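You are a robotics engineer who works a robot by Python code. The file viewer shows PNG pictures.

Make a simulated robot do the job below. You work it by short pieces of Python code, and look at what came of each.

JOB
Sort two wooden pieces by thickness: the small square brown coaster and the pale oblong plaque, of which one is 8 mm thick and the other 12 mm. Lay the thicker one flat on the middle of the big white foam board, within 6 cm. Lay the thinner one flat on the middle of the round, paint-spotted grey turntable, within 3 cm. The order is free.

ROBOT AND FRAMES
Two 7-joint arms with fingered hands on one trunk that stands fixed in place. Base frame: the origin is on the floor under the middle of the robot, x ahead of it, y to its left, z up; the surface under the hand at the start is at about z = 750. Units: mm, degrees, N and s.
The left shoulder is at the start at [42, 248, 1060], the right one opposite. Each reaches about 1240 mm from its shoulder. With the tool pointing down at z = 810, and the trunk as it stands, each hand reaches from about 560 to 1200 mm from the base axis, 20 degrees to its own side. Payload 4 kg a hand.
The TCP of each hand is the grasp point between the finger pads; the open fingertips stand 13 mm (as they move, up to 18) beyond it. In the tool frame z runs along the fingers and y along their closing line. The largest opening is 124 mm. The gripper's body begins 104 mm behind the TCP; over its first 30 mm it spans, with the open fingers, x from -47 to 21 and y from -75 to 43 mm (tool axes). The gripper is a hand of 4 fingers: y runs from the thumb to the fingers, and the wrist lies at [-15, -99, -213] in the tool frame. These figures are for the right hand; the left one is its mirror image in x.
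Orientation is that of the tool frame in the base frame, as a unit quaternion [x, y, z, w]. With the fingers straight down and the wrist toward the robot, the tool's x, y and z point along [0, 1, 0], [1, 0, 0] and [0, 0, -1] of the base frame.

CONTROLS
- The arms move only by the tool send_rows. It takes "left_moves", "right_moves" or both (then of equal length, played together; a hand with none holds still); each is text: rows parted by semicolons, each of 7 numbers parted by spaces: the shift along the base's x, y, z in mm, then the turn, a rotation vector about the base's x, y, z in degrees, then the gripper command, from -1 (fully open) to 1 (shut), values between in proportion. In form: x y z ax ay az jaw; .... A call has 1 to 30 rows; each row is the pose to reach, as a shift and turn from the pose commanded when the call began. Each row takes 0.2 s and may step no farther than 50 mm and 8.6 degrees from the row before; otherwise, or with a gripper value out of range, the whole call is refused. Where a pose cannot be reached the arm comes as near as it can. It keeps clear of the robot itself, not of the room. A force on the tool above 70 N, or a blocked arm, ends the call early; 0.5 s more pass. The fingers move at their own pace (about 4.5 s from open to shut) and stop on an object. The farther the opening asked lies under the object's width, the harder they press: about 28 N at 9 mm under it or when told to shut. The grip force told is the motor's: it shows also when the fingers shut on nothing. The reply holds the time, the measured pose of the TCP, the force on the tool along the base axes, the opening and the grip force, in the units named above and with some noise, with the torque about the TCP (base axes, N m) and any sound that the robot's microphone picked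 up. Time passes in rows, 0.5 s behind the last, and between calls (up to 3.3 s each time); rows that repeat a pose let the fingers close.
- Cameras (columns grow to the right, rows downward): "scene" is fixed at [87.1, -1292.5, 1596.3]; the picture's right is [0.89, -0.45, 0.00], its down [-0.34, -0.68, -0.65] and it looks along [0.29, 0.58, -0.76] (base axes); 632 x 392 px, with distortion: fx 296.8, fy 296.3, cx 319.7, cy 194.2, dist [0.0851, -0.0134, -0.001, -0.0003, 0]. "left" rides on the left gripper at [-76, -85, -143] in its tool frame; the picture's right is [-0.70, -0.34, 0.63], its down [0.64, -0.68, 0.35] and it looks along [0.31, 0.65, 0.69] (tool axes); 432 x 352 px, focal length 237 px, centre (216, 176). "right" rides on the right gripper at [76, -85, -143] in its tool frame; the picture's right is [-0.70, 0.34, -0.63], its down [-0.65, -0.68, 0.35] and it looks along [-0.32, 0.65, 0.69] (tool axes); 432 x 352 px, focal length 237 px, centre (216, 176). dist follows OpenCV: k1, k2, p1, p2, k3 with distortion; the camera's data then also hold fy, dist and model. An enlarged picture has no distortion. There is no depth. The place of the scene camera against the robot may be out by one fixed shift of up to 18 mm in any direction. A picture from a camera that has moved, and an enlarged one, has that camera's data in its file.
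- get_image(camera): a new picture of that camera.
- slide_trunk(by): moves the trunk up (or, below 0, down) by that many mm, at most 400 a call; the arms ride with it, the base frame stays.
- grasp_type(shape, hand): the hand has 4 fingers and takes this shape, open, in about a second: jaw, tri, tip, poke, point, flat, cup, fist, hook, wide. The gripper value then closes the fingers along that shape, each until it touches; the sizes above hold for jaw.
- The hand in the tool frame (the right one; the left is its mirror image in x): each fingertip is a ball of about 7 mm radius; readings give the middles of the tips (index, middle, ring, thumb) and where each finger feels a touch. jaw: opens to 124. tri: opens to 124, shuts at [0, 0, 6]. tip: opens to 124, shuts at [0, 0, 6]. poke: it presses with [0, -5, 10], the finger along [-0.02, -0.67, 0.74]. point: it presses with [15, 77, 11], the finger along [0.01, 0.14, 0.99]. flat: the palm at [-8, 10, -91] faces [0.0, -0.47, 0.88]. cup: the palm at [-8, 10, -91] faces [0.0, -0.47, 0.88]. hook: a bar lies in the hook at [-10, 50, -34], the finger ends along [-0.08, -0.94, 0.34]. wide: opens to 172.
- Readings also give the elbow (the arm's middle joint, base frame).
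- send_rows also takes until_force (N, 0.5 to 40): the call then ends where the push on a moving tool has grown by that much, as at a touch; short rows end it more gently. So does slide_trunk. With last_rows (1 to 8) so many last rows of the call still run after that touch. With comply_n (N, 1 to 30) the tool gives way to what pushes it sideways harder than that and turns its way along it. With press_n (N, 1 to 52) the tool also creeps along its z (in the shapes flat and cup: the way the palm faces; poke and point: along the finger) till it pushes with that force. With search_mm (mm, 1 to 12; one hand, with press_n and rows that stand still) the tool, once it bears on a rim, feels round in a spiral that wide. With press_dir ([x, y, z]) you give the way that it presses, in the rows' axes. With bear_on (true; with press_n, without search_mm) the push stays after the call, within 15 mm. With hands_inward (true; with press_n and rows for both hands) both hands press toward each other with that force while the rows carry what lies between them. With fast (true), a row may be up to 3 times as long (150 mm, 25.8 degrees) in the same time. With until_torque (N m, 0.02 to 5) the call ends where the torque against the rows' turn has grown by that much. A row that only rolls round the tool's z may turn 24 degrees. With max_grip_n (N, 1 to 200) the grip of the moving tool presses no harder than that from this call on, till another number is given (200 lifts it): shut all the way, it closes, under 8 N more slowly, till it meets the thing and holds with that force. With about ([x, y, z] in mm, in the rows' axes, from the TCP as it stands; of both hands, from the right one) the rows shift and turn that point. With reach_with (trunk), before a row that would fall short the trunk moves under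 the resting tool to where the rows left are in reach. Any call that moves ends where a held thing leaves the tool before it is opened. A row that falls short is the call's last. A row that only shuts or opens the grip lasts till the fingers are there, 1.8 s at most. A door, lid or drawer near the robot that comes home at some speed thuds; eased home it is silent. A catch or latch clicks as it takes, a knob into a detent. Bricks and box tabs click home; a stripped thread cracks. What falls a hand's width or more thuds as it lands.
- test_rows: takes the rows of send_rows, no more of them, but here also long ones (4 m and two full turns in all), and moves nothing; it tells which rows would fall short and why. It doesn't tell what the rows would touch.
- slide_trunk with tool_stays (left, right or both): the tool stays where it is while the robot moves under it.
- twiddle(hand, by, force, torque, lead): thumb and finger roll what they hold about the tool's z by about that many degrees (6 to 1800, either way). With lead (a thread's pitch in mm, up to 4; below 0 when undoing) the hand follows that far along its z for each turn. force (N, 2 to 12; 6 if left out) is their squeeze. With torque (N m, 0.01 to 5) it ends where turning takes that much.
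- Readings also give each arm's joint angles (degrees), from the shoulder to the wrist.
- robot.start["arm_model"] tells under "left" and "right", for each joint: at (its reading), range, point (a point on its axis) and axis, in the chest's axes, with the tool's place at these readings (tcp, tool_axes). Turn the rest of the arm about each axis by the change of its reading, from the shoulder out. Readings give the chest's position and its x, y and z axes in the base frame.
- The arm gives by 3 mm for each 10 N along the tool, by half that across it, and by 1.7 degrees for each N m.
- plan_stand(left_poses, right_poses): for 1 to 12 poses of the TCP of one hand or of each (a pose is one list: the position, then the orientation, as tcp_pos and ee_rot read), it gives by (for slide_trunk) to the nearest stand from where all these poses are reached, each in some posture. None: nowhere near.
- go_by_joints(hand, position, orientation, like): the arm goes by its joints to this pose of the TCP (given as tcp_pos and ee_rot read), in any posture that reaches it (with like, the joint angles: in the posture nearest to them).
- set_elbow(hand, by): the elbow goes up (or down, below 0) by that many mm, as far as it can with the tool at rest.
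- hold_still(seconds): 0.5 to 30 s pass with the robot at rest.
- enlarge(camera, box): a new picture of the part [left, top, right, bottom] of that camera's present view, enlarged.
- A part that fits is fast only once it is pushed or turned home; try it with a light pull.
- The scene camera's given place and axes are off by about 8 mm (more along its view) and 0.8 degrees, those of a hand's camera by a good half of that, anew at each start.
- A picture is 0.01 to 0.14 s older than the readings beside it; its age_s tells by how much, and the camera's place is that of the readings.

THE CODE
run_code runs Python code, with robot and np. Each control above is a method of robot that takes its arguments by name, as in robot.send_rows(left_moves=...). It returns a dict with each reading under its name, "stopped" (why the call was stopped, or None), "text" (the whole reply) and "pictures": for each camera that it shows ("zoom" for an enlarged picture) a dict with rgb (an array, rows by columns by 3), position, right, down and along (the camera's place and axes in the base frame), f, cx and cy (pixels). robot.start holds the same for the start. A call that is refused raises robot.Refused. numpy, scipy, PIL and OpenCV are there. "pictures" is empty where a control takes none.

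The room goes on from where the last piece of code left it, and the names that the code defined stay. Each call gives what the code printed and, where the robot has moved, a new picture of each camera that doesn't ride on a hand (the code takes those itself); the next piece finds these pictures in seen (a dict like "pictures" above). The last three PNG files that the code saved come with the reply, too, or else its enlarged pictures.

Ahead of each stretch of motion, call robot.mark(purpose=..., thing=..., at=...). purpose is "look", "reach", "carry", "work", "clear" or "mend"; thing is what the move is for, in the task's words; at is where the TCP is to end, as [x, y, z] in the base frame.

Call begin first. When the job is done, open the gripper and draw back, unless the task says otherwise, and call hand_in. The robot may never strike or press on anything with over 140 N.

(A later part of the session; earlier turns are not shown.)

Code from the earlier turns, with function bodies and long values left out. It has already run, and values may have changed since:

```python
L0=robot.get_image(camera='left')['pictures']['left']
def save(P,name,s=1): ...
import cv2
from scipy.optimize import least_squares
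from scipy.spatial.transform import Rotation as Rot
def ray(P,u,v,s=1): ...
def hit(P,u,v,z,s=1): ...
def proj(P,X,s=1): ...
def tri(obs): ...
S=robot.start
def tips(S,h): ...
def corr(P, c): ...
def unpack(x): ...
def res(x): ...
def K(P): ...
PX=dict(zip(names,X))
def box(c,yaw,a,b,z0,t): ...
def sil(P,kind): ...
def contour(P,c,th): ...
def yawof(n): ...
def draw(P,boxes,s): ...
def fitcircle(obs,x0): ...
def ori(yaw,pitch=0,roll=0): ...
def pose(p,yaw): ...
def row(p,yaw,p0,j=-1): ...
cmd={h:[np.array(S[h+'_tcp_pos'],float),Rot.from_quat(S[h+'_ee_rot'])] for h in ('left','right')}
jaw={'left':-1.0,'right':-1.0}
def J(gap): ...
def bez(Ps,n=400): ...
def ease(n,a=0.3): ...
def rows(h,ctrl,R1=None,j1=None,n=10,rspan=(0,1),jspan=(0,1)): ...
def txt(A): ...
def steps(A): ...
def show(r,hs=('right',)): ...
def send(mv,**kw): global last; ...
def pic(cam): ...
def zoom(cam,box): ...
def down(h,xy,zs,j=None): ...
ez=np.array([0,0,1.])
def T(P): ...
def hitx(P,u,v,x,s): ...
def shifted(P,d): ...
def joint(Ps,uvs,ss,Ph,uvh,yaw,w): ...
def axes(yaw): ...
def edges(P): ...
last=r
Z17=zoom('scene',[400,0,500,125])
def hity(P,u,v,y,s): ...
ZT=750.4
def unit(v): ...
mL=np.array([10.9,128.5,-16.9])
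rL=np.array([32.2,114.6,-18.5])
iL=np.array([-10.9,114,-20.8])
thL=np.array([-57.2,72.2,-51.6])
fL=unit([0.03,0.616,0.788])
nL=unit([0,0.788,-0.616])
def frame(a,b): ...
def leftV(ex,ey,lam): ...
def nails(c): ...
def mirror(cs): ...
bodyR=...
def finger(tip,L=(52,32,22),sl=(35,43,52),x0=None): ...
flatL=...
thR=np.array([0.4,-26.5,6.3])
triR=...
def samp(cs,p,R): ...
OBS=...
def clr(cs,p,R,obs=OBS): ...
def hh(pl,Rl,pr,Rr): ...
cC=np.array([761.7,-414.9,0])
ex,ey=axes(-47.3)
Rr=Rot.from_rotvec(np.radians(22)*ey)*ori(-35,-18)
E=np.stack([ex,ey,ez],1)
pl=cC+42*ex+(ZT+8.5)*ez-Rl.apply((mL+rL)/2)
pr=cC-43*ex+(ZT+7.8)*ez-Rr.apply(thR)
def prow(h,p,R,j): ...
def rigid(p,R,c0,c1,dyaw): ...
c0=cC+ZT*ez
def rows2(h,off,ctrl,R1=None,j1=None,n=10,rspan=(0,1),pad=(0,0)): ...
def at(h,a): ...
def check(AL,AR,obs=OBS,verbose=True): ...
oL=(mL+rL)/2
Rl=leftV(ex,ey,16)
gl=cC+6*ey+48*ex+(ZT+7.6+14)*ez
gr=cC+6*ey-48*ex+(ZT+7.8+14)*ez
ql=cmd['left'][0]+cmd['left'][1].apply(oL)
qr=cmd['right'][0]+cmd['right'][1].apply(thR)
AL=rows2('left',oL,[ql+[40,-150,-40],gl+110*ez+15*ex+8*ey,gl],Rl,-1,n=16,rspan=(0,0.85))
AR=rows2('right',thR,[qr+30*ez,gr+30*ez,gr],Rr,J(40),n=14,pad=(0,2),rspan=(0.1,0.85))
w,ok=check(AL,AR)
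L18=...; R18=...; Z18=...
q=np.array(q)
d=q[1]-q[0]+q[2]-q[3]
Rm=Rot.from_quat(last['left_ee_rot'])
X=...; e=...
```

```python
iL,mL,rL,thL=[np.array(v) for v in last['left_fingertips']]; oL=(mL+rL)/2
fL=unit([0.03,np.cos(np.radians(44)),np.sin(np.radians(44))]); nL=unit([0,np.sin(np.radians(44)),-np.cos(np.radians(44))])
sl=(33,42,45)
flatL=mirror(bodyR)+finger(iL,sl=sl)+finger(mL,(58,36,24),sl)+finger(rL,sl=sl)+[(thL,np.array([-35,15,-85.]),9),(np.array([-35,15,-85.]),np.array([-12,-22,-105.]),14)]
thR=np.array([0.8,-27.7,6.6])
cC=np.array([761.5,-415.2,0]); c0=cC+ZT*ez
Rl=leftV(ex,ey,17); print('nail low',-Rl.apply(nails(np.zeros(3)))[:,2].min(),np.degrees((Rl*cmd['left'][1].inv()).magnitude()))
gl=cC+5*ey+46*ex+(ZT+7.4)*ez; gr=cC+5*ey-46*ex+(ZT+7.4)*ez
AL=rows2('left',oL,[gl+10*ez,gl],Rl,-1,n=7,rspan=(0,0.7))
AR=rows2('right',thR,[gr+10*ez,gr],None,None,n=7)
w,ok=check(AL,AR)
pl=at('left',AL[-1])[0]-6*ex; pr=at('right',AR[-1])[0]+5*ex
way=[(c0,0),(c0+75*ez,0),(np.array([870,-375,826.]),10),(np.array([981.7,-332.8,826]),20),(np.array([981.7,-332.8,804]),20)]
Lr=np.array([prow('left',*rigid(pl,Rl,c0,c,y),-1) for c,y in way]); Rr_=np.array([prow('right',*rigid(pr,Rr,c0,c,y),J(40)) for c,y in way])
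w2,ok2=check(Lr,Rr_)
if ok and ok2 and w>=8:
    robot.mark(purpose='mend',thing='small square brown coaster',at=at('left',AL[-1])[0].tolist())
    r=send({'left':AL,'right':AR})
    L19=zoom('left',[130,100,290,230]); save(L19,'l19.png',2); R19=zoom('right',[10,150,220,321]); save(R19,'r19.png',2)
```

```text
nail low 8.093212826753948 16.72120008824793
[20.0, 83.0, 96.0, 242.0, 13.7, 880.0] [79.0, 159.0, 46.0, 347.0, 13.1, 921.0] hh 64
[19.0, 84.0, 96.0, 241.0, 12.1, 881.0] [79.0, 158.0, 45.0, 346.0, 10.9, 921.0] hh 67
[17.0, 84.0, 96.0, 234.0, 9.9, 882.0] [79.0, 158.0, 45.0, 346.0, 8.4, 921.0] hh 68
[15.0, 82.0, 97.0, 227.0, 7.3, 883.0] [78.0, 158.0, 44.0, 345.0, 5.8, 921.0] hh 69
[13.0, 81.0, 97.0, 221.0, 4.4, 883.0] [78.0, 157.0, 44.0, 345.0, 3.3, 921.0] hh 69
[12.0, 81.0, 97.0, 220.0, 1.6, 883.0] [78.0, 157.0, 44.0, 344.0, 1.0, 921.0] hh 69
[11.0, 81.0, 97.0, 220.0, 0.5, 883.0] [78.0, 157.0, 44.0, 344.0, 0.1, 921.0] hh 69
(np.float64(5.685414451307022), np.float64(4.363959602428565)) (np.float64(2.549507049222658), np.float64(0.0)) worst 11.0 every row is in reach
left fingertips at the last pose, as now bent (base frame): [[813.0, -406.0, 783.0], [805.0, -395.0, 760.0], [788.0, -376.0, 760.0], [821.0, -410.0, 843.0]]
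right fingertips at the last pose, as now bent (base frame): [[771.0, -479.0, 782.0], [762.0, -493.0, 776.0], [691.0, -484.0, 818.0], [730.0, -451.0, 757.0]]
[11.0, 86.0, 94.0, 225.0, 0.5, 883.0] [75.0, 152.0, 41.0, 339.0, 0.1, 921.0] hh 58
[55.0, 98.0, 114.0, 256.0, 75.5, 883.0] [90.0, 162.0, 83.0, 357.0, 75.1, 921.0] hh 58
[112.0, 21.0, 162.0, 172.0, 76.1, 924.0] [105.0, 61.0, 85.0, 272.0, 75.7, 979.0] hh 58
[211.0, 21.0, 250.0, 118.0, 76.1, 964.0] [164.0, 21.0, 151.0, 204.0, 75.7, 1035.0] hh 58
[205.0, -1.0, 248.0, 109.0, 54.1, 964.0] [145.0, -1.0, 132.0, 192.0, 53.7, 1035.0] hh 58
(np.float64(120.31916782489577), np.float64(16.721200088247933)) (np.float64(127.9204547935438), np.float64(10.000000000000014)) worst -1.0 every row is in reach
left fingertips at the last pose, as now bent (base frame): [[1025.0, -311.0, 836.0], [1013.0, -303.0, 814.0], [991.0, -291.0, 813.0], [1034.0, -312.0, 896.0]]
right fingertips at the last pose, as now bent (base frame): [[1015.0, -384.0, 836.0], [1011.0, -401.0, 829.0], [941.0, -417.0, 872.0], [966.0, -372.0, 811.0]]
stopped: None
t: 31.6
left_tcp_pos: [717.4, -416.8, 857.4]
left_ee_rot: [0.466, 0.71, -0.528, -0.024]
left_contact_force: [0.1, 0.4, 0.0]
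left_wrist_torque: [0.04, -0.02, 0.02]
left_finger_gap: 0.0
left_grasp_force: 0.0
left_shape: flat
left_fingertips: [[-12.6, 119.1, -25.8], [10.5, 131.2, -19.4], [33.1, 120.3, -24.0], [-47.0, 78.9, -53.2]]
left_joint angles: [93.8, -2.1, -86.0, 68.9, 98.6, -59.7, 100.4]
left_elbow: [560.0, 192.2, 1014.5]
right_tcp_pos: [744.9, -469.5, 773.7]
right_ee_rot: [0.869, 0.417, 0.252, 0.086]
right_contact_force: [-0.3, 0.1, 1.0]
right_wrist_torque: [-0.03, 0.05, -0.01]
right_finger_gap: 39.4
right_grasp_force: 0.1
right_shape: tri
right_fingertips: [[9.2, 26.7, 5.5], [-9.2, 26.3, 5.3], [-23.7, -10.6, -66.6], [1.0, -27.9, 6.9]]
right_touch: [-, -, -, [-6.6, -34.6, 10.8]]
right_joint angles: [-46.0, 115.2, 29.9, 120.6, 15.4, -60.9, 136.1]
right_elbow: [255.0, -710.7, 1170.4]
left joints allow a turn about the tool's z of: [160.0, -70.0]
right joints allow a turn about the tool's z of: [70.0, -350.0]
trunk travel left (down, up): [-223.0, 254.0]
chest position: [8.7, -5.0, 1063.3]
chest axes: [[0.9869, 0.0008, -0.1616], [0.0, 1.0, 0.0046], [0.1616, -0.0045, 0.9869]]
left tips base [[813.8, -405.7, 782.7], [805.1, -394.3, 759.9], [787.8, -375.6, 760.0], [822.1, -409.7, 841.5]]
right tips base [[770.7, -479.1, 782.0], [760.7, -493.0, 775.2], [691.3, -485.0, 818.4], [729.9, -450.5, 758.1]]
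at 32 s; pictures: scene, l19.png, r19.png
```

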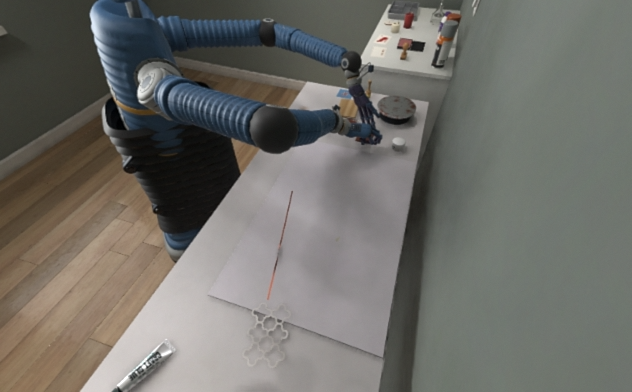

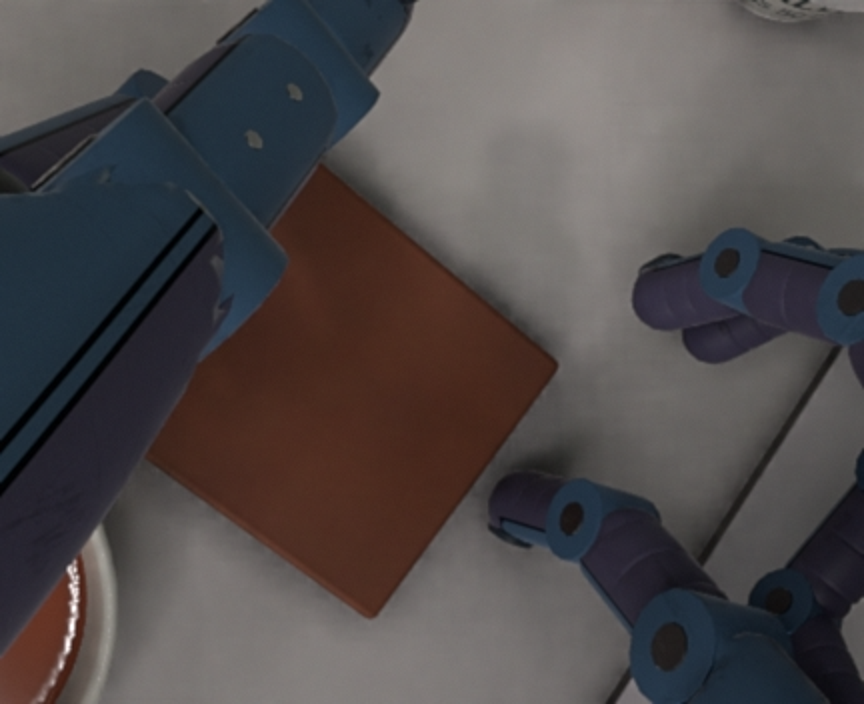

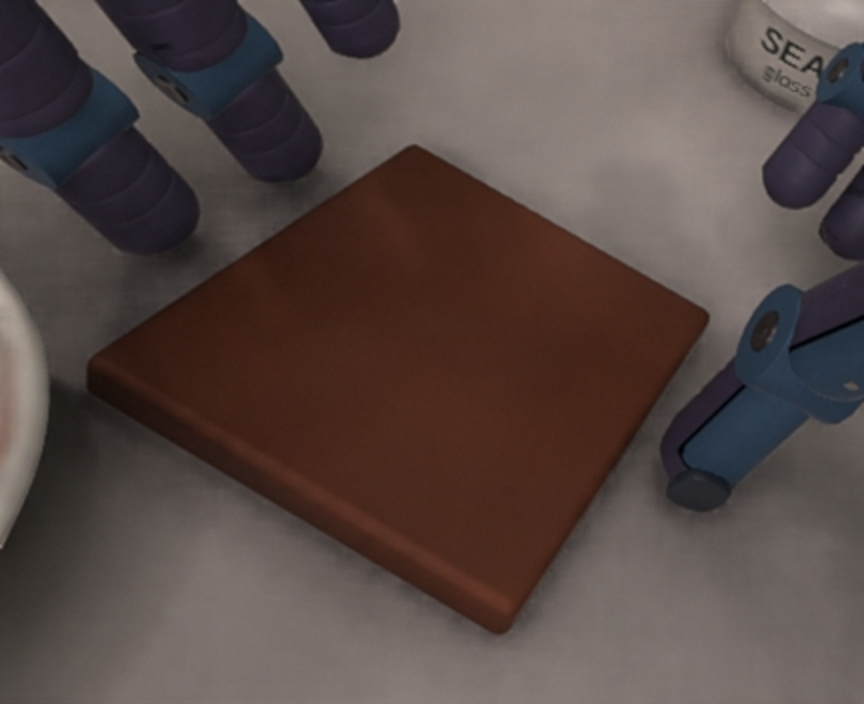

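```python
def lin(h,ds): return np.array([np.r_[d,0,0,0,jaw[h]] for d in ds])
def report(r):
    for h in ('left','right'):
        print(h,'F(ex,ey,z)',np.array(r.get(h+'_mean force',r[h+'_contact_force']))@E,'tips rel',((tips(r,h)-c0)@E).round(1).tolist())
AL=lin('left',[-1.0*ez-1*ex,-1.8*ez-2.5*ex,-1.9*ez-4*ex]); AR=lin('right',[1*ex,2.5*ex,3.5*ex])
r=send({'left':AL,'right':AR}); report(r)
R20=zoom('right',[10,150,220,321]); save(R20,'r20.png',2)
```

```text
stopped: None
t: 32.5
left_tcp_pos: [714.1, -422.3, 856.3]
left_ee_rot: [0.466, 0.71, -0.528, -0.024]
left_contact_force: [-0.2, 0.3, 0.1]
left_wrist_torque: [0.01, 0.02, 0.01]
left_finger_gap: 0.0
left_grasp_force: 0.0
left_shape: flat
left_fingertips: [[-12.6, 119.1, -25.8], [10.5, 131.2, -19.4], [33.1, 120.3, -24.0], [-47.0, 78.9, -53.2]]
left_joint angles: [93.8, -2.4, -86.1, 69.0, 98.3, -59.5, 100.8]
left_elbow: [557.8, 192.8, 1015.1]
right_tcp_pos: [747.0, -463.7, 772.6]
right_ee_rot: [0.869, 0.417, 0.252, 0.086]
right_contact_force: [-0.2, -0.7, 2.0]
right_wrist_torque: [-0.01, 0.07, 0.02]
right_finger_gap: 39.4
right_grasp_force: 0.0
right_shape: tri
right_fingertips: [[9.2, 26.7, 5.5], [-9.2, 26.3, 5.3], [-23.7, -10.6, -66.6], [1.0, -27.9, 6.9]]
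right_touch: [-, -, -, [-3.9, -33.8, 11.3]]
right_joint angles: [-46.3, 115.8, 30.2, 120.4, 15.6, -61.0, 136.4]
right_elbow: [259.0, -706.5, 1172.6]
left joints allow a turn about the tool's z of: [160.0, -70.0]
right joints allow a turn about the tool's z of: [70.0, -350.0]
trunk travel left (down, up): [-223.0, 254.0]
chest position: [8.7, -5.0, 1063.3]
chest axes: [[0.9869, 0.0007, -0.1616], [0.0, 1.0, 0.0046], [0.1616, -0.0046, 0.9868]]
left tips base [[810.5, -411.2, 781.6], [801.8, -399.8, 758.8], [784.5, -381.1, 758.9], [818.8, -415.2, 840.4]]
right tips base [[772.8, -473.3, 780.9], [762.8, -487.2, 774.1], [693.4, -479.2, 817.3], [732.0, -444.7, 757.0]]
left F(ex,ey,z) [ 0.1 -0.4  0.1] tips rel [[38.8, 30.3, 31.2], [40.0, 16.1, 8.4], [40.1, -9.5, 8.5], [42.1, 38.9, 90.0]]
right F(ex,ey,z) [-0.6  0.4  2. ] tips rel [[-31.1, 50.4, 30.5], [-47.9, 53.8, 23.7], [-93.5, 0.8, 66.9], [-41.7, 1.7, 6.6]]
at 33 s; pictures: scene, r20.png
```

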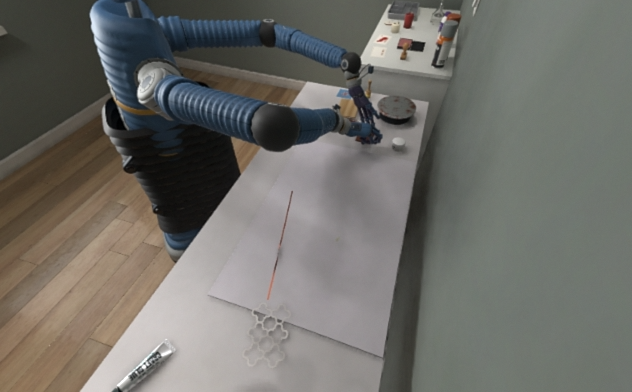

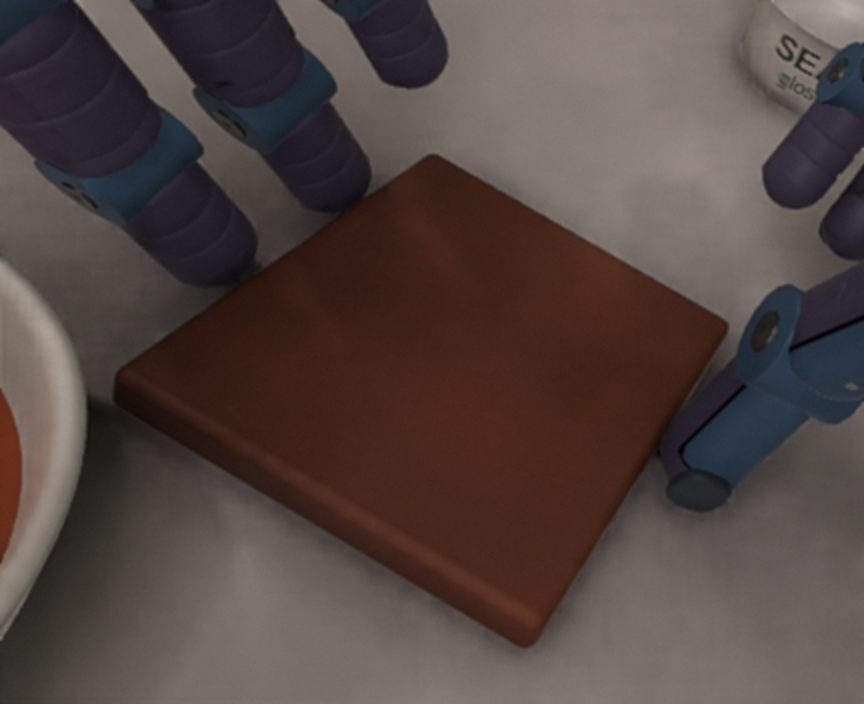

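```python
AL=lin('left',[-1.0*ez,-1.2*ez-0.5*ex,-1.2*ez-2*ex,-1.2*ez-3.5*ex,-1.2*ez-4.5*ex]); AR=lin('right',[0*ex,0.2*ex,0.8*ex,1.5*ex,2*ex])
r=send({'left':AL,'right':AR}); report(r)
R21=zoom('right',[10,150,220,321]); save(R21,'r21.png',2)
L21=zoom('left',[130,100,290,230]); save(L21,'l21.png',2)
```

```text
stopped: None
t: 34.1
left_tcp_pos: [712.6, -422.2, 853.7]
left_ee_rot: [0.468, 0.712, -0.523, -0.021]
left_contact_force: [1.0, 1.5, 2.7]
left_wrist_torque: [0.32, -0.28, 0.13]
left_finger_gap: 0.0
left_grasp_force: 0.2
left_shape: flat
left_fingertips: [[-12.6, 119.1, -25.8], [11.1, 130.8, -21.1], [33.1, 120.3, -24.0], [-47.0, 78.9, -53.2]]
left_touch: [-, [12.1, 133.1, -16.3], [36.3, 125.9, -24.4], -]
left_joint angles: [93.9, -2.5, -86.4, 69.2, 97.6, -59.3, 101.6]
left_elbow: [557.3, 188.3, 1014.3]
right_tcp_pos: [749.1, -465.4, 774.2]
right_ee_rot: [0.869, 0.418, 0.251, 0.085]
right_contact_force: [-1.2, -1.5, 0.7]
right_wrist_torque: [-0.03, 0.04, 0.02]
right_finger_gap: 39.1
right_grasp_force: 0.0
right_shape: tri
right_fingertips: [[9.2, 26.7, 5.5], [-9.2, 26.3, 5.3], [-23.7, -10.6, -66.6], [-1.3, -28.1, 6.4]]
right_touch: [-, -, -, [0.1, -30.7, 10.0]]
right_joint angles: [-46.6, 116.2, 30.4, 120.1, 15.8, -60.9, 136.5]
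right_elbow: [263.5, -706.5, 1169.9]
left joints allow a turn about the tool's z of: [160.0, -70.0]
right joints allow a turn about the tool's z of: [70.0, -360.0]
trunk travel left (down, up): [-223.0, 254.0]
chest position: [8.4, -4.8, 1063.3]
chest axes: [[0.9869, 0.0007, -0.1613], [0.0, 1.0, 0.0044], [0.1613, -0.0043, 0.9869]]
left tips base [[809.8, -410.4, 780.1], [801.6, -397.3, 758.1], [784.0, -380.2, 757.4], [817.5, -414.8, 839.0]]
right tips base [[775.0, -475.0, 782.4], [764.9, -488.9, 775.7], [695.6, -481.0, 819.0], [732.5, -448.1, 758.2]]
left F(ex,ey,z) [ 1.8 -0.4  2.7] tips rel [[38.8, 29.2, 29.7], [41.6, 14.1, 7.7], [40.3, -10.4, 7.0], [41.4, 37.7, 88.6]]
right F(ex,ey,z) [-1.9  0.3  0.7] tips rel [[-30.6, 53.1, 32.0], [-47.4, 56.5, 25.3], [-93.0, 3.7, 68.6], [-43.7, 4.5, 7.8]]
at 34 s; pictures: scene, r21.png, l21.png
```

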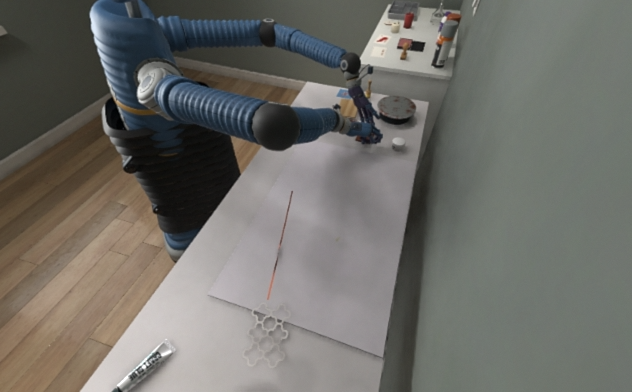

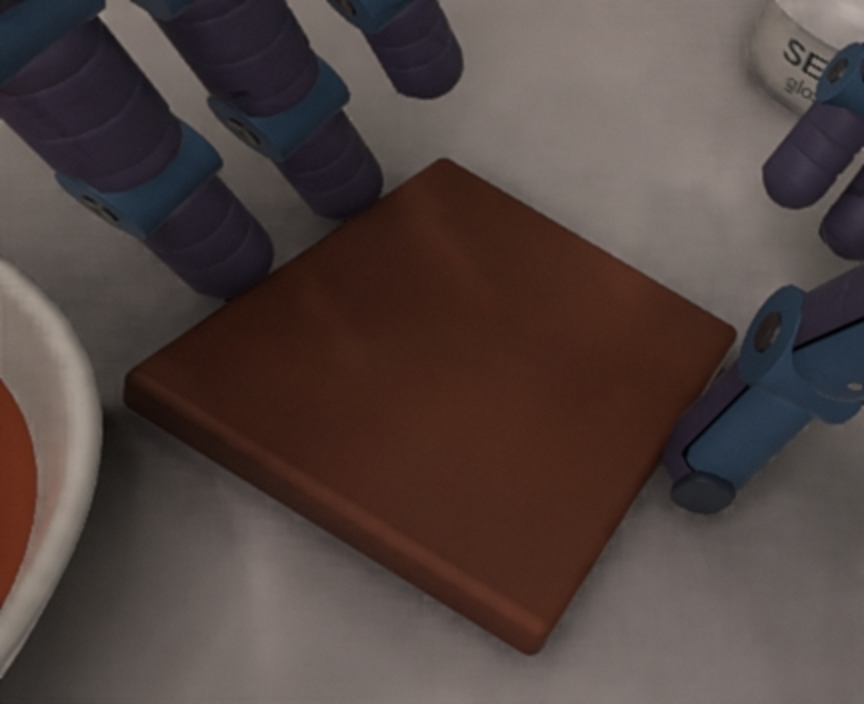

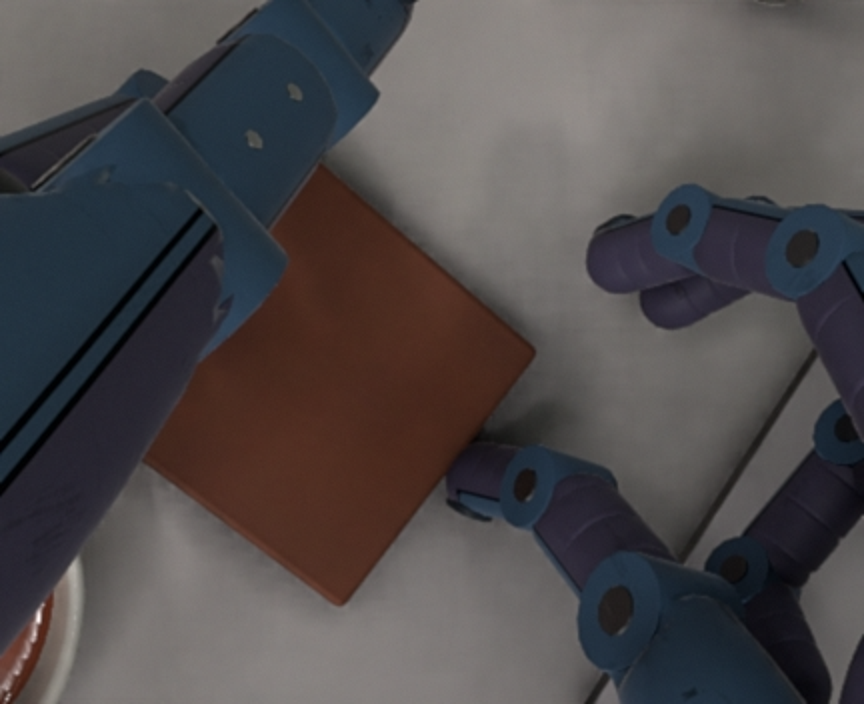

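```python
robot.mark(purpose='carry',thing='small square brown coaster',at=(cmd['left'][0]+12*ez).tolist())
zs=[0,0,0,1.5,5,9,12]; sq=[0.4,0.8,1,1,1,1,1]
AL=lin('left',[-3.5*s*ex+z*ez for s,z in zip(sq,zs)]); AR=lin('right',[1.8*s*ex+z*ez for s,z in zip(sq,zs)])
r=send({'left':AL,'right':AR}); report(r)
R22=zoom('right',[10,150,220,321]); save(R22,'r22.png',2)
L22=zoom('left',[130,100,290,230]); save(L22,'l22.png',2)
Z22=zoom('scene',[340,105,396,150]); save(Z22,'z22.png',1.5)
```

```text
stopped: None
t: 36.0
left_tcp_pos: [709.9, -424.3, 864.8]
left_ee_rot: [0.467, 0.713, -0.522, -0.021]
left_contact_force: [3.1, 2.9, -0.4]
left_wrist_torque: [0.29, -0.37, 0.11]
left_finger_gap: 0.0
left_grasp_force: 0.0
left_shape: flat
left_fingertips: [[-12.6, 119.1, -25.8], [11.1, 130.8, -21.1], [32.8, 121.9, -26.4], [-47.2, 78.7, -54.3]]
left_touch: [-, [11.6, 129.5, -15.9], [34.4, 118.2, -20.8], -]
left_joint angles: [94.5, -2.5, -86.0, 69.7, 97.4, -59.8, 102.4]
left_elbow: [557.8, 190.3, 1021.5]
right_tcp_pos: [748.7, -463.5, 786.1]
right_ee_rot: [0.869, 0.418, 0.25, 0.086]
right_contact_force: [-3.0, -3.7, 0.1]
right_wrist_torque: [-0.02, 0.07, 0.14]
right_finger_gap: 42.2
right_grasp_force: 0.1
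right_shape: tri
right_fingertips: [[9.2, 26.7, 5.5], [-9.2, 26.3, 5.3], [-23.7, -10.6, -66.6], [-1.0, -30.0, 7.2]]
right_touch: [-, -, -, [3.3, -29.6, 9.5]]
right_joint angles: [-45.1, 115.9, 30.4, 120.6, 17.1, -61.0, 135.1]
right_elbow: [256.8, -705.4, 1174.7]
left joints allow a turn about the tool's z of: [160.0, -70.0]
right joints allow a turn about the tool's z of: [70.0, -360.0]
trunk travel left (down, up): [-223.0, 254.0]
chest position: [8.8, -5.0, 1063.3]
chest axes: [[0.9868, 0.0007, -0.1617], [0.0, 1.0, 0.0046], [0.1617, -0.0045, 0.9868]]
left tips base [[807.1, -412.1, 791.2], [798.9, -399.0, 769.3], [783.7, -380.4, 768.6], [815.3, -416.0, 850.9]]
right tips base [[774.6, -473.1, 794.3], [764.5, -487.0, 787.6], [695.3, -479.0, 831.0], [731.3, -444.8, 768.8]]
left F(ex,ey,z) [ 4.2 -0.  -0.4] tips rel [[35.6, 28.6, 40.8], [38.5, 13.4, 18.9], [39.9, -10.6, 18.2], [39.0, 37.0, 100.5]]
right F(ex,ey,z) [-4.7  0.7  0.1] tips rel [[-29.6, 51.4, 43.9], [-46.5, 54.8, 37.2], [-91.9, 1.9, 80.6], [-42.2, 1.3, 18.4]]
at 36 s; pictures: scene, r22.png, l22.png, z22.png
```

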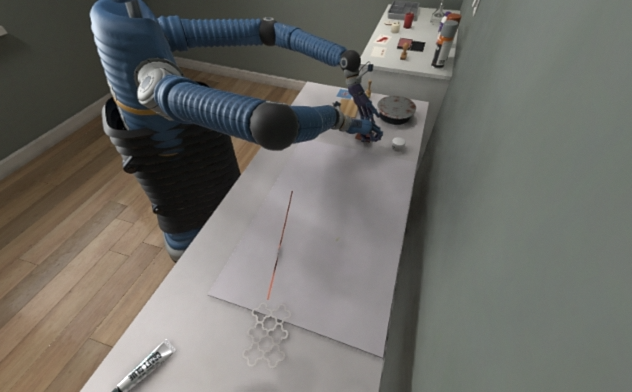

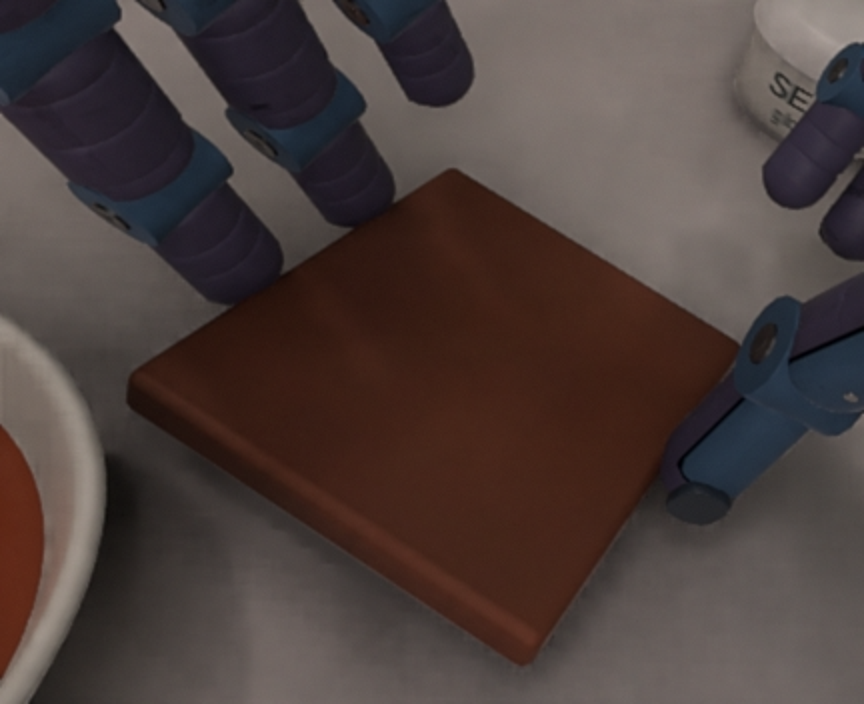

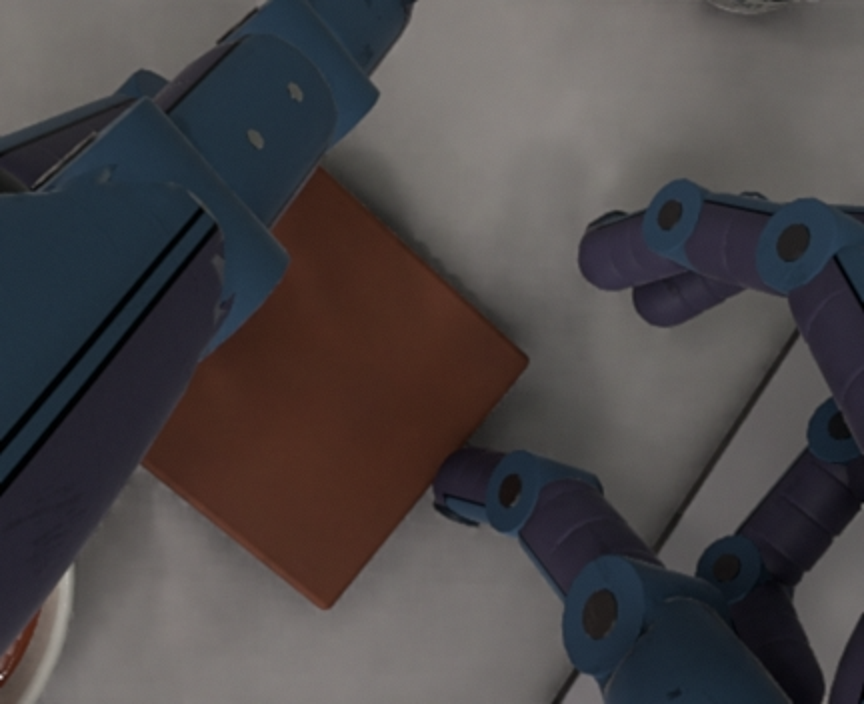

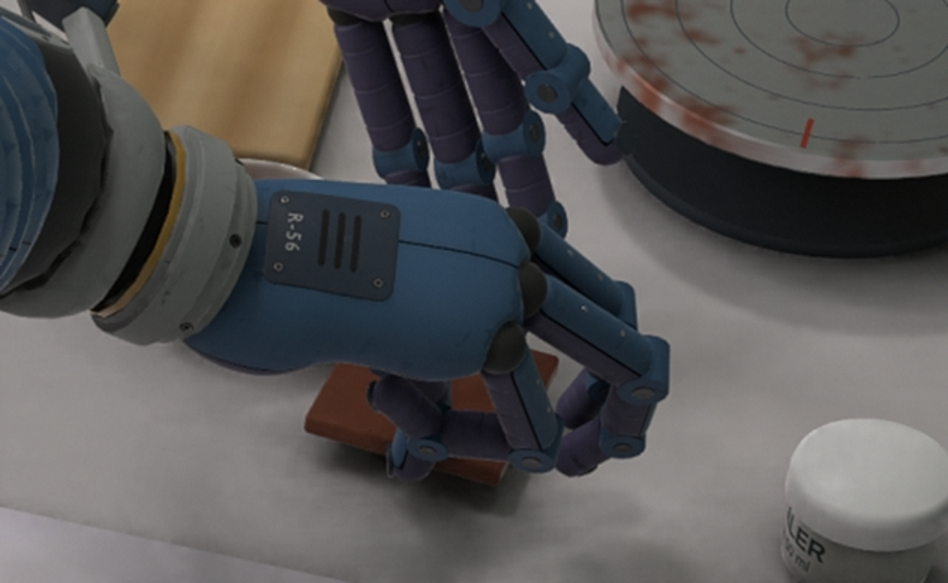

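```python
def carry(cstart,ctrl,dyaw,n,rspan=(0,1)):
    c=bez([cstart]+list(ctrl)); L=np.r_[0,np.cumsum(np.linalg.norm(np.diff(c,axis=0),axis=1))]; AL=[];AR=[];cs=[]
    for s in ease(n):
        q=np.array([np.interp(s*L[-1],L,c[:,k]) for k in range(3)]); y=dyaw*np.clip((s-rspan[0])/(rspan[1]-rspan[0]),0,1)
        AL.append(prow('left',*rigid(*cmd['left'],cstart,q,y),jaw['left'])); AR.append(prow('right',*rigid(*cmd['right'],cstart,q,y),jaw['right'])); cs.append(np.r_[q,y])
    return np.array(AL),np.array(AR),np.array(cs)
R23=zoom('right',[10,150,220,321])
def cen(P,th=0.2):
    m=(sil(P,0)>th).astype(np.uint8); n,lab,st,ce=cv2.connectedComponentsWithStats(m); k=1+np.argmax(st[1:,4]); return ce[k],st[k,4]
print(cen(R22),cen(R23))
cs0=c0+12*ez-1.5*ex; gT=np.array([981.7,-332.8,803.6+6])
AL,AR,cs=carry(cs0,[cs0+85*ez,cs0+[50,10,85],gT+[-15,-6,42],gT],15,20,(0.15,0.9))
print(cs); w,ok=check(AL,AR,verbose=False)
if ok and np.linalg.norm(cen(R22)[0]-cen(R23)[0])<2:
    robot.mark(purpose='carry',thing='small square brown coaster',at=(at('left',AL[-1])[0]-6*ez).tolist())
    r=send({'left':AL,'right':AR})
    ex,ey=axes(-47.3+15); E=np.stack([ex,ey,ez],1); c0=np.array([981.7,-332.8,803.6]); report(r)
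    R24=zoom('right',[10,150,220,321]); print(cen(R24))
    R24f=pic('right'); save(R24f,'r24.png',2)
    L24=pic('left'); save(L24,'l24.png',2)
    Z24=zoom('scene',[365,78,435,128]); save(Z24,'z24.png',1.5)
```

```text
(array([223.5, 201. ]), np.int32(39968)) (array([223.5, 201. ]), np.int32(39959))
[[ 760.4 -416.2  764.9    0. ]
 [ 760.7 -416.2  772.     0. ]
 [ 761.9 -415.9  783.3    0. ]
 [ 765.5 -414.9  797.6    0. ]
 [ 773.6 -412.6  812.5    0.6]
 [ 786.9 -408.4  824.5    1.9]
 [ 802.9 -403.   832.4    3.2]
 [ 819.8 -397.   837.2    4.5]
 [ 837.1 -390.7  840.     5.7]
 [ 854.5 -384.1  841.5    7. ]
 [ 871.9 -377.4  841.9    8.3]
 [ 889.3 -370.6  841.3    9.6]
 [ 906.6 -363.7  839.9   10.8]
 [ 923.7 -356.8  837.6   12.1]
 [ 940.5 -349.9  834.2   13.4]
 [ 955.8 -343.6  829.6   14.6]
 [ 968.3 -338.4  823.8   15. ]
 [ 976.7 -334.8  817.3   15. ]
 [ 980.8 -333.2  811.8   15. ]
 [ 981.7 -332.8  809.6   15. ]]
(np.float64(18.733353211420727), np.float64(1.2788198178986505)) (np.float64(19.655884855003258), np.float64(1.2788198178986523)) worst 2.0 every row is in reach
left fingertips at the last pose, as now bent (base frame): [[1024.0, -319.0, 839.0], [1013.0, -310.0, 816.0], [992.0, -295.0, 816.0], [1033.0, -320.0, 898.0]]
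right fingertips at the last pose, as now bent (base frame): [[1012.0, -384.0, 842.0], [1007.0, -400.0, 835.0], [936.0, -410.0, 877.0], [963.0, -367.0, 816.0]]
stopped: None
t: 41.3
left_tcp_pos: [935.2, -355.8, 912.4]
left_ee_rot: [0.368, 0.765, -0.526, 0.045]
left_contact_force: [-0.7, 0.0, 0.1]
left_wrist_torque: [0.03, -0.01, -0.03]
left_finger_gap: 0.0
left_grasp_force: 0.0
left_shape: flat
left_fingertips: [[-12.6, 119.1, -25.8], [11.1, 130.6, -19.6], [33.4, 121.5, -26.2], [-47.0, 78.2, -54.2]]
left_joint angles: [98.4, -11.1, -82.8, 31.4, 105.5, -65.2, 86.7]
left_elbow: [546.5, 113.4, 1060.8]
right_tcp_pos: [983.6, -383.2, 835.1]
right_ee_rot: [0.805, 0.53, 0.261, 0.052]
right_contact_force: [-1.3, -0.7, 5.6]
right_wrist_torque: [0.04, 0.15, 0.0]
right_finger_gap: 39.3
right_grasp_force: 0.2
right_shape: tri
right_fingertips: [[9.2, 26.7, 5.5], [-9.2, 26.3, 5.3], [-23.7, -10.6, -66.6], [-0.1, -28.1, 7.1]]
right_touch: [-, -, -, [-6.3, -35.0, 10.3]]
right_joint angles: [-54.5, 137.6, 38.7, 89.1, 28.5, -33.7, 127.9]
right_elbow: [410.7, -581.5, 1214.4]
left joints allow a turn about the tool's z of: [110.0, -10.0]
right joints allow a turn about the tool's z of: [110.0, -150.0]
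trunk travel left (down, up): [-223.0, 254.0]
chest position: [9.4, -3.6, 1065.3]
chest axes: [[0.9871, 0.0006, -0.1602], [0.0, 1.0, 0.0039], [0.1602, -0.0039, 0.9871]]
left tips base [[1025.3, -319.8, 837.6], [1013.2, -310.7, 815.2], [993.5, -295.3, 814.9], [1034.3, -320.9, 897.4]]
right tips base [[1011.1, -385.6, 843.4], [1005.1, -401.7, 836.7], [936.0, -412.3, 879.8], [963.7, -369.8, 818.8]]
left F(ex,ey,z) [-0.4 -0.6  0.1] tips rel [[34.3, 29.9, 34.0], [35.5, 14.8, 11.6], [38.0, -10.0, 11.3], [38.2, 38.1, 93.8]]
right F(ex,ey,z) [-1.3 -0.7  5.6] tips rel [[-28.9, 53.0, 39.8], [-45.7, 56.6, 33.1], [-91.6, 3.9, 76.2], [-40.8, 4.6, 15.2]]
(array([233.6, 270.6]), np.int32(42029))
at 41 s; pictures: scene, r24.png, l24.png, z24.png
```

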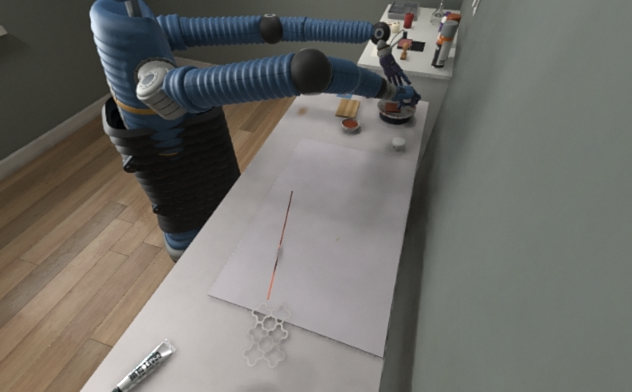

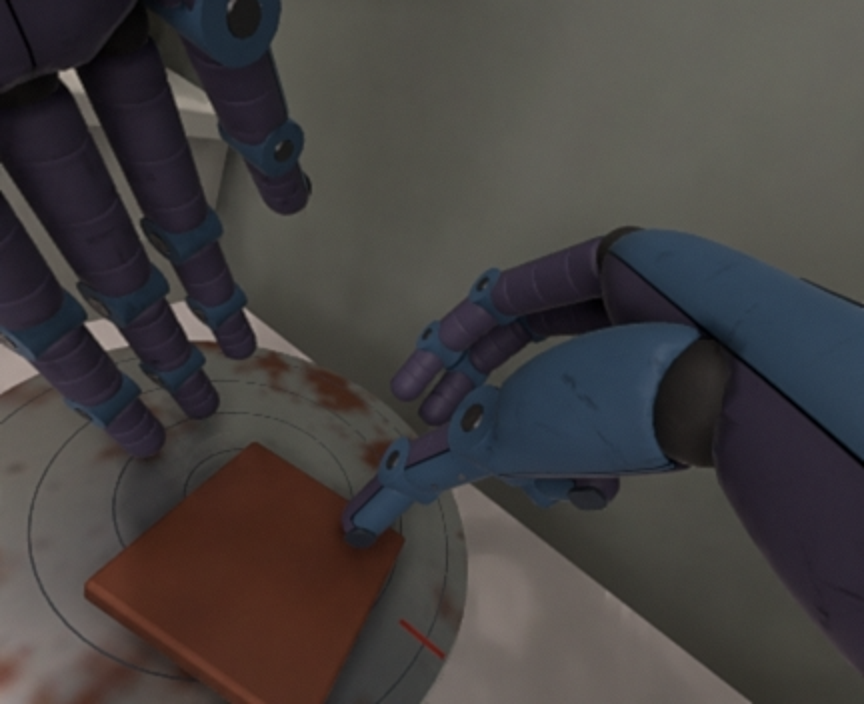

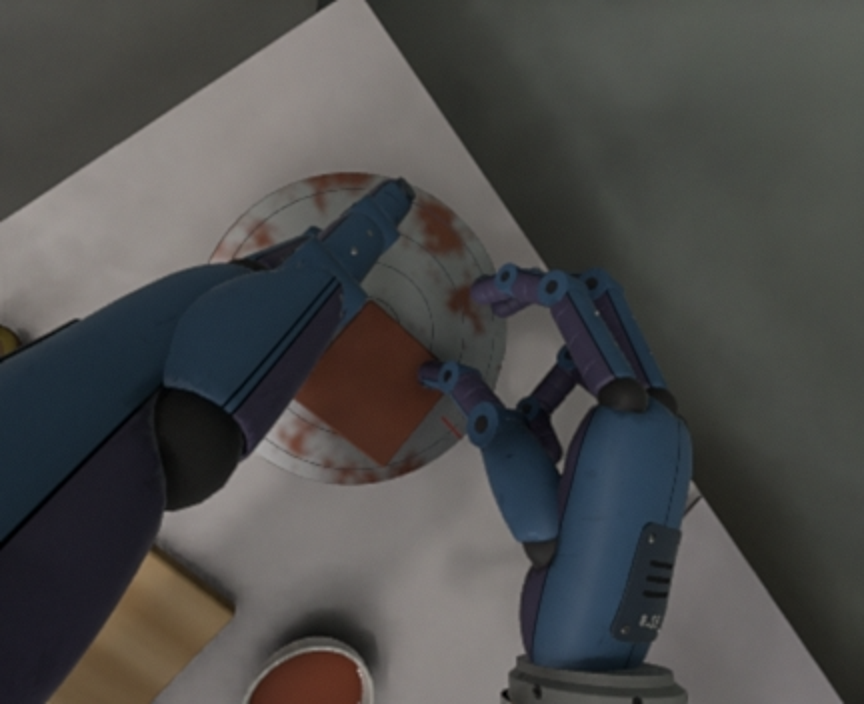

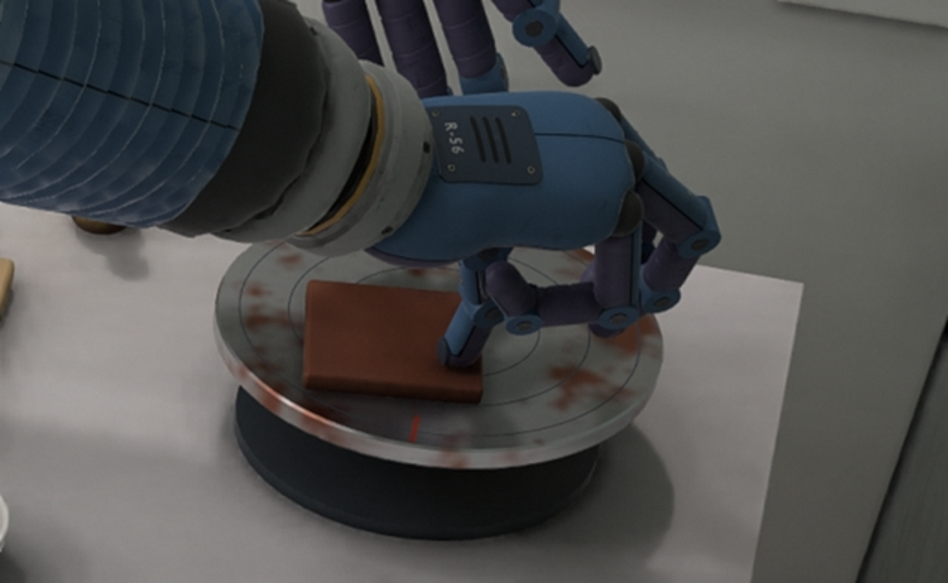

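```python
Z25=zoom('scene',[378,96,418,122]); save(Z25,'z25.png',1.5)
zc=811.8
qR=[hit(K(R24f),*p,zc,2) for p in [(85,584),(255,442),(404,541)]]
qL=[hit(K(L24),*p,zc,2) for p in [(385,465),(372,300)]]
qS=[hit(K(Z24),*p,zc+0.5,1.5) for p in [(303,374),(309,281),(483,386)]]
print(np.array(qR),np.array(qL),np.array(qS),sep='\n')
print((qR[0]+qR[2])/2,(qL[0]+qL[1])/2,(qS[1]+qS[2])/2)
for d in (qR[1]-qR[0],qR[1]-qR[2],qS[2]-qS[0],qS[1]-qS[0]): print(np.degrees(np.arctan2(d[1],d[0])))
print('red',hit(K(Z24),417,417,804.5,1.5),hit(K(Z24),414,441,804.5,1.5),PX['red1'],PX['red2'],hit(K(R24f),400,620,803.8,2),hit(K(L24),443,418,803.8,2))
print(cmd['left'][0],cmd['right'][0])
```

```text
[[ 945.6 -291.8  811.8]
 [1000.8 -331.6  811.8]
 [ 960.3 -386.1  811.8]]
[[ 909.7 -349.3  811.8]
 [1003.  -333.3  811.8]]
[[ 903.1 -348.6  812.3]
 [ 943.4 -294.6  812.3]
 [ 961.8 -386.9  812.3]]
[ 952.9 -338.9  811.8] [ 956.3 -341.3  811.8] [ 952.6 -340.7  812.3]
-35.7672964889852
53.411267191009635
-33.04376407476837
53.289886496558296
red [ 934.3 -383.8  804.5] [ 923.6 -396.6  804.5] [ 932.4 -382.1  804.5] [ 920.3 -394.6  804.2] [ 936.1 -382.9  803.8] [ 936.8 -384.6  803.8]
[ 936.4 -356.7  911.1] [ 985.5 -380.9  832.4]
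at 41 s; pictures: z25.png
```

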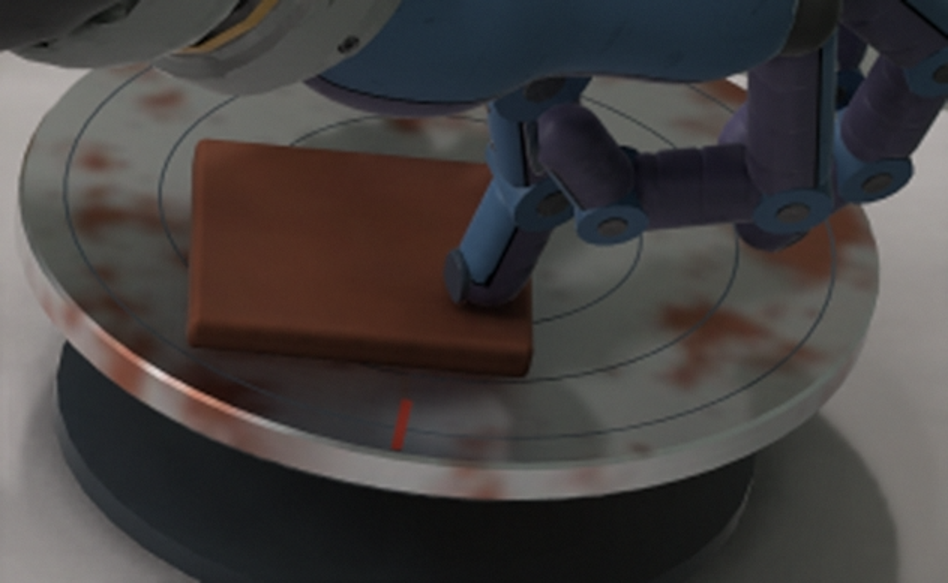

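```python
cc_=hit(K(Z17),55,378,849,2); print('counter',cc_,(cc_[0]+cc_[1])*.7071,(cc_[0]-cc_[1])*.7071)
Zp2=zoom('scene',[326,94,372,123]); save(Zp2,'zp2.png',1.5)
cP=np.array([806.0,-185.3,ZT]); yP=-40.6
px,py=axes(yP); EP=np.stack([px,py,ez],1)
Rc_=Rot.from_matrix(np.array(last['chest axes']).T); pc_=np.array(last['chest position'])
def fk(h,q):
    M=S['arm_model'][h]; p=np.array(M['tcp'],float); R=np.array(M['tool_axes']).T; el=np.array(M['point'][3],float)
    for i in range(6,-1,-1):
        Q=Rot.from_rotvec(unit(M['axis'][i])*np.radians(q[i]-M['at'][i])).as_matrix(); o=np.array(M['point'][i])
        p=o+Q@(p-o); R=Q@R
        if i<3: el=o+Q@(el-o)
    return pc_+Rc_.apply(p),Rc_*Rot.from_matrix(R),pc_+Rc_.apply(el)
def ik(h,p,R,q0):
    lo,hi=np.array(S['arm_model'][h]['range']).T
    def r(q):
        a,b,_=fk(h,q); return np.r_[a-p,300*(b*R.inv()).as_rotvec(),0.03*(q-q0)]
    s=least_squares(r,np.clip(q0,lo+1.1,hi-1.1),bounds=(lo+1,hi-1)); return s.x,np.linalg.norm(s.fun[:6])
print(fk('left',last['left_joint angles'])[0],last['left_tcp_pos'])
def counter(cs,p,R):
    P,rr=samp(cs,p,R); u=(P[:,0]+P[:,1])*.7071; w=(P[:,0]-P[:,1])*.7071
    return (np.sqrt(np.maximum(720-u,0)**2+np.maximum((cc_[0]-cc_[1])*.7071-w,0)**2+np.maximum(P[:,2]-850,0)**2)-rr).min()
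for lam in (17,35,45,52):
    R_=leftV(px,py,lam); p_=cP+82*px+8.6*ez-R_.apply(oL)
    print(lam,'nail',-R_.apply(nails(np.zeros(3)))[:,2].min(),'wrist',R_.apply(np.array([15,-99,-213])-oL)@EP,clr(flatL,p_,R_),counter(flatL,p_,R_))
    q=np.array(last['left_joint angles'])
    for c,y in [(cP,0),([700,-170,775],3),([620,-260,775],7),([520,-480,775],12),([450,-650,775],17),([425,-715,765],20),([416,-740,756],20)]:
        q,e=ik('left',*rigid(p_,R_,cP,np.array(c,float),y),q); print('   ',c,q,round(e,1))
for pitch,roll,dy in [(-18,22,12),(-25,22,12),(-25,20,25),(-30,18,25)]:
    R_=Rot.from_rotvec(np.radians(roll)*py)*ori(yP+dy,pitch); p_=cP-86*px+8*ez-R_.apply(thR)
    print(pitch,roll,dy,'axis',R_.apply([0.1,0.5,-0.86])@EP*10,'nail',R_.apply([[-5.5,-6.5,3.8],[5.5,-6.5,3.8]])@EP,'index',R_.apply(np.array([9.5,28,4.8])-thR)@EP,clr(triR,p_,R_))
```

```text
counter [982.4  36.2 849. ] 720.3119561704775 669.0601638405511
[ 931.7 -353.   919.9] [935.2, -355.8, 912.4]
17 nail 8.093212826753945 wrist [  61.  -124.5  260.6] {'bowl': 177.0, 'turntable': 117.0, 'jar': 360.0, 'brush': 42.0, 'table': 1.7, 'w': 739.0} 169.57894331045944
    [ 806.  -185.3  750.4] [ 93.2  21.7 -86.   82.9 101.4 -59.7  96.9] 0.0
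    [700, -170, 775] [ 95.4  29.1 -87.3 102.6  94.2 -56.9 114.8] 0.0
    [620, -260, 775] [ 96.1  21.7 -88.7 109.7  81.8 -56.2 137. ] 0.0
    [520, -480, 775] [ 96.5  -3.5 -89.7 100.7  68.5 -60.6 161.6] 0.0
    [450, -650, 775] [ 95.6 -22.  -90.   85.9  63.1 -62.2 170.7] 18.3
    [425, -715, 765] [ 89.2 -22.  -88.7  86.3  56.7 -60.3 171. ] 83.1
    [416, -740, 756] [ 87.2 -22.  -89.1  86.2  54.6 -58.6 171. ] 105.8
35 nail 9.104380661490618 wrist [ 138.6 -124.5  229. ] {'bowl': 179.0, 'turntable': 123.0, 'jar': 366.0, 'brush': 26.0, 'table': 1.7, 'w': 737.0} 122.49794074961912
    [ 806.  -185.3  750.4] [ 85.7  22.6 -76.4  75.9 115.2 -62.8  87.7] 0.0
    [700, -170, 775] [ 86.3  32.2 -78.2  97.9 109.3 -55.  103.7] 0.0
    [620, -260, 775] [ 87.6  27.5 -82.1 108.   94.1 -47.3 126.4] 0.0
    [520, -480, 775] [ 85.8   4.1 -83.1 104.6  66.7 -50.5 158.8] 0.0
    [450, -650, 775] [ 81.9 -16.4 -82.7  91.6  52.4 -56.8 171. ] 0.0
    [425, -715, 765] [ 77.8 -22.  -82.4  86.2  47.4 -57.  171. ] 22.8
    [416, -740, 756] [ 78.4 -22.  -84.4  85.2  48.3 -53.1 171. ] 44.1
45 nail 9.283878267970687 wrist [ 176.3 -124.5  201.5] {'bowl': 179.0, 'turntable': 124.0, 'jar': 369.0, 'brush': 22.0, 'table': 1.7, 'w': 736.0} 93.26082073724567
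    [ 806.  -185.3  750.4] [ 81.4  22.  -70.9  71.5 121.8 -65.8  83.8] 0.0
    [700, -170, 775] [ 80.4  32.7 -72.5  94.9 117.2 -55.7  98.1] 0.0
    [620, -260, 775] [ 82.1  29.6 -77.9 106.5 103.  -43.9 118.7] 0.0
    [520, -480, 775] [ 78.3   7.1 -78.4 105.7  67.6 -45.3 154.8] 0.0
    [450, -650, 775] [ 75.5 -12.7 -80.2  94.8  48.8 -50.2 170.8] 0.0
    [425, -715, 765] [ 68.5 -21.3 -78.1  88.3  39.8 -54.7 171. ] 0.0
    [416, -740, 756] [ 69.9 -22.  -80.4  86.   41.2 -50.8 171. ] 14.4
52 nail 9.241665785843676 wrist [ 199.5 -124.5  178.5] {'bowl': 179.0, 'turntable': 125.0, 'jar': 370.0, 'brush': 21.0, 'table': 1.7, 'w': 735.0} 74.77846843430792
    [ 806.  -185.3  750.4] [ 78.5  21.2 -67.2  68.2 126.1 -68.2  81.8] 0.0
    [700, -170, 775] [ 76.2  32.5 -68.4  92.6 122.4 -56.8  94.8] 0.0
    [620, -260, 775] [ 77.7  30.5 -74.5 105.1 109.6 -42.7 112.8] 0.0
    [520, -480, 775] [ 72.9   8.7 -75.  106.   69.5 -41.8 150.7] 0.0
    [450, -650, 775] [ 68.3 -11.  -76.5  96.4  46.6 -47.2 167.4] 0.0
    [425, -715, 765] [ 64.4 -18.9 -77.   90.5  37.7 -49.  171. ] 0.0
    [416, -740, 756] [ 63.8 -21.5 -77.9  87.1  36.6 -47.8 171. ] 0.0
-18 22 12 axis [-2.3  1.8  9.5] nail [[-3.8 -3.8 -7.6]
 [ 6.1 -6.  -3.6]] index [10.9 49.5 24.8] {'bowl': 6.0, 'turntable': 84.0, 'jar': 192.0, 'brush': 188.0, 'table': 0.7, 'w': 795.0}
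-25 22 12 axis [-2.6  0.7  9.6] nail [[-3.5 -3.  -8.1]
 [ 6.5 -5.3 -4.1]] index [ 8.  46.8 30.4] {'bowl': 3.0, 'turntable': 90.0, 'jar': 198.0, 'brush': 192.0, 'table': 0.9, 'w': 787.0}
-25 20 25 axis [-2.2  0.4  9.7] nail [[-4.3 -1.6 -8.1]
 [ 5.1 -6.2 -4.7]] index [18.5 41.4 33.5] {'bowl': 12.0, 'turntable': 87.0, 'jar': 211.0, 'brush': 179.0, 'table': 0.9, 'w': 783.0}
-30 18 25 axis [-2.2 -0.4  9.7] nail [[-4.2 -1.1 -8.2]
 [ 5.3 -5.7 -5.2]] index [17.4 39.2 36.6] {'bowl': 13.0, 'turntable': 91.0, 'jar': 216.0, 'brush': 181.0, 'table': 1.0, 'w': 777.0}
at 41 s; pictures: zp2.png
```

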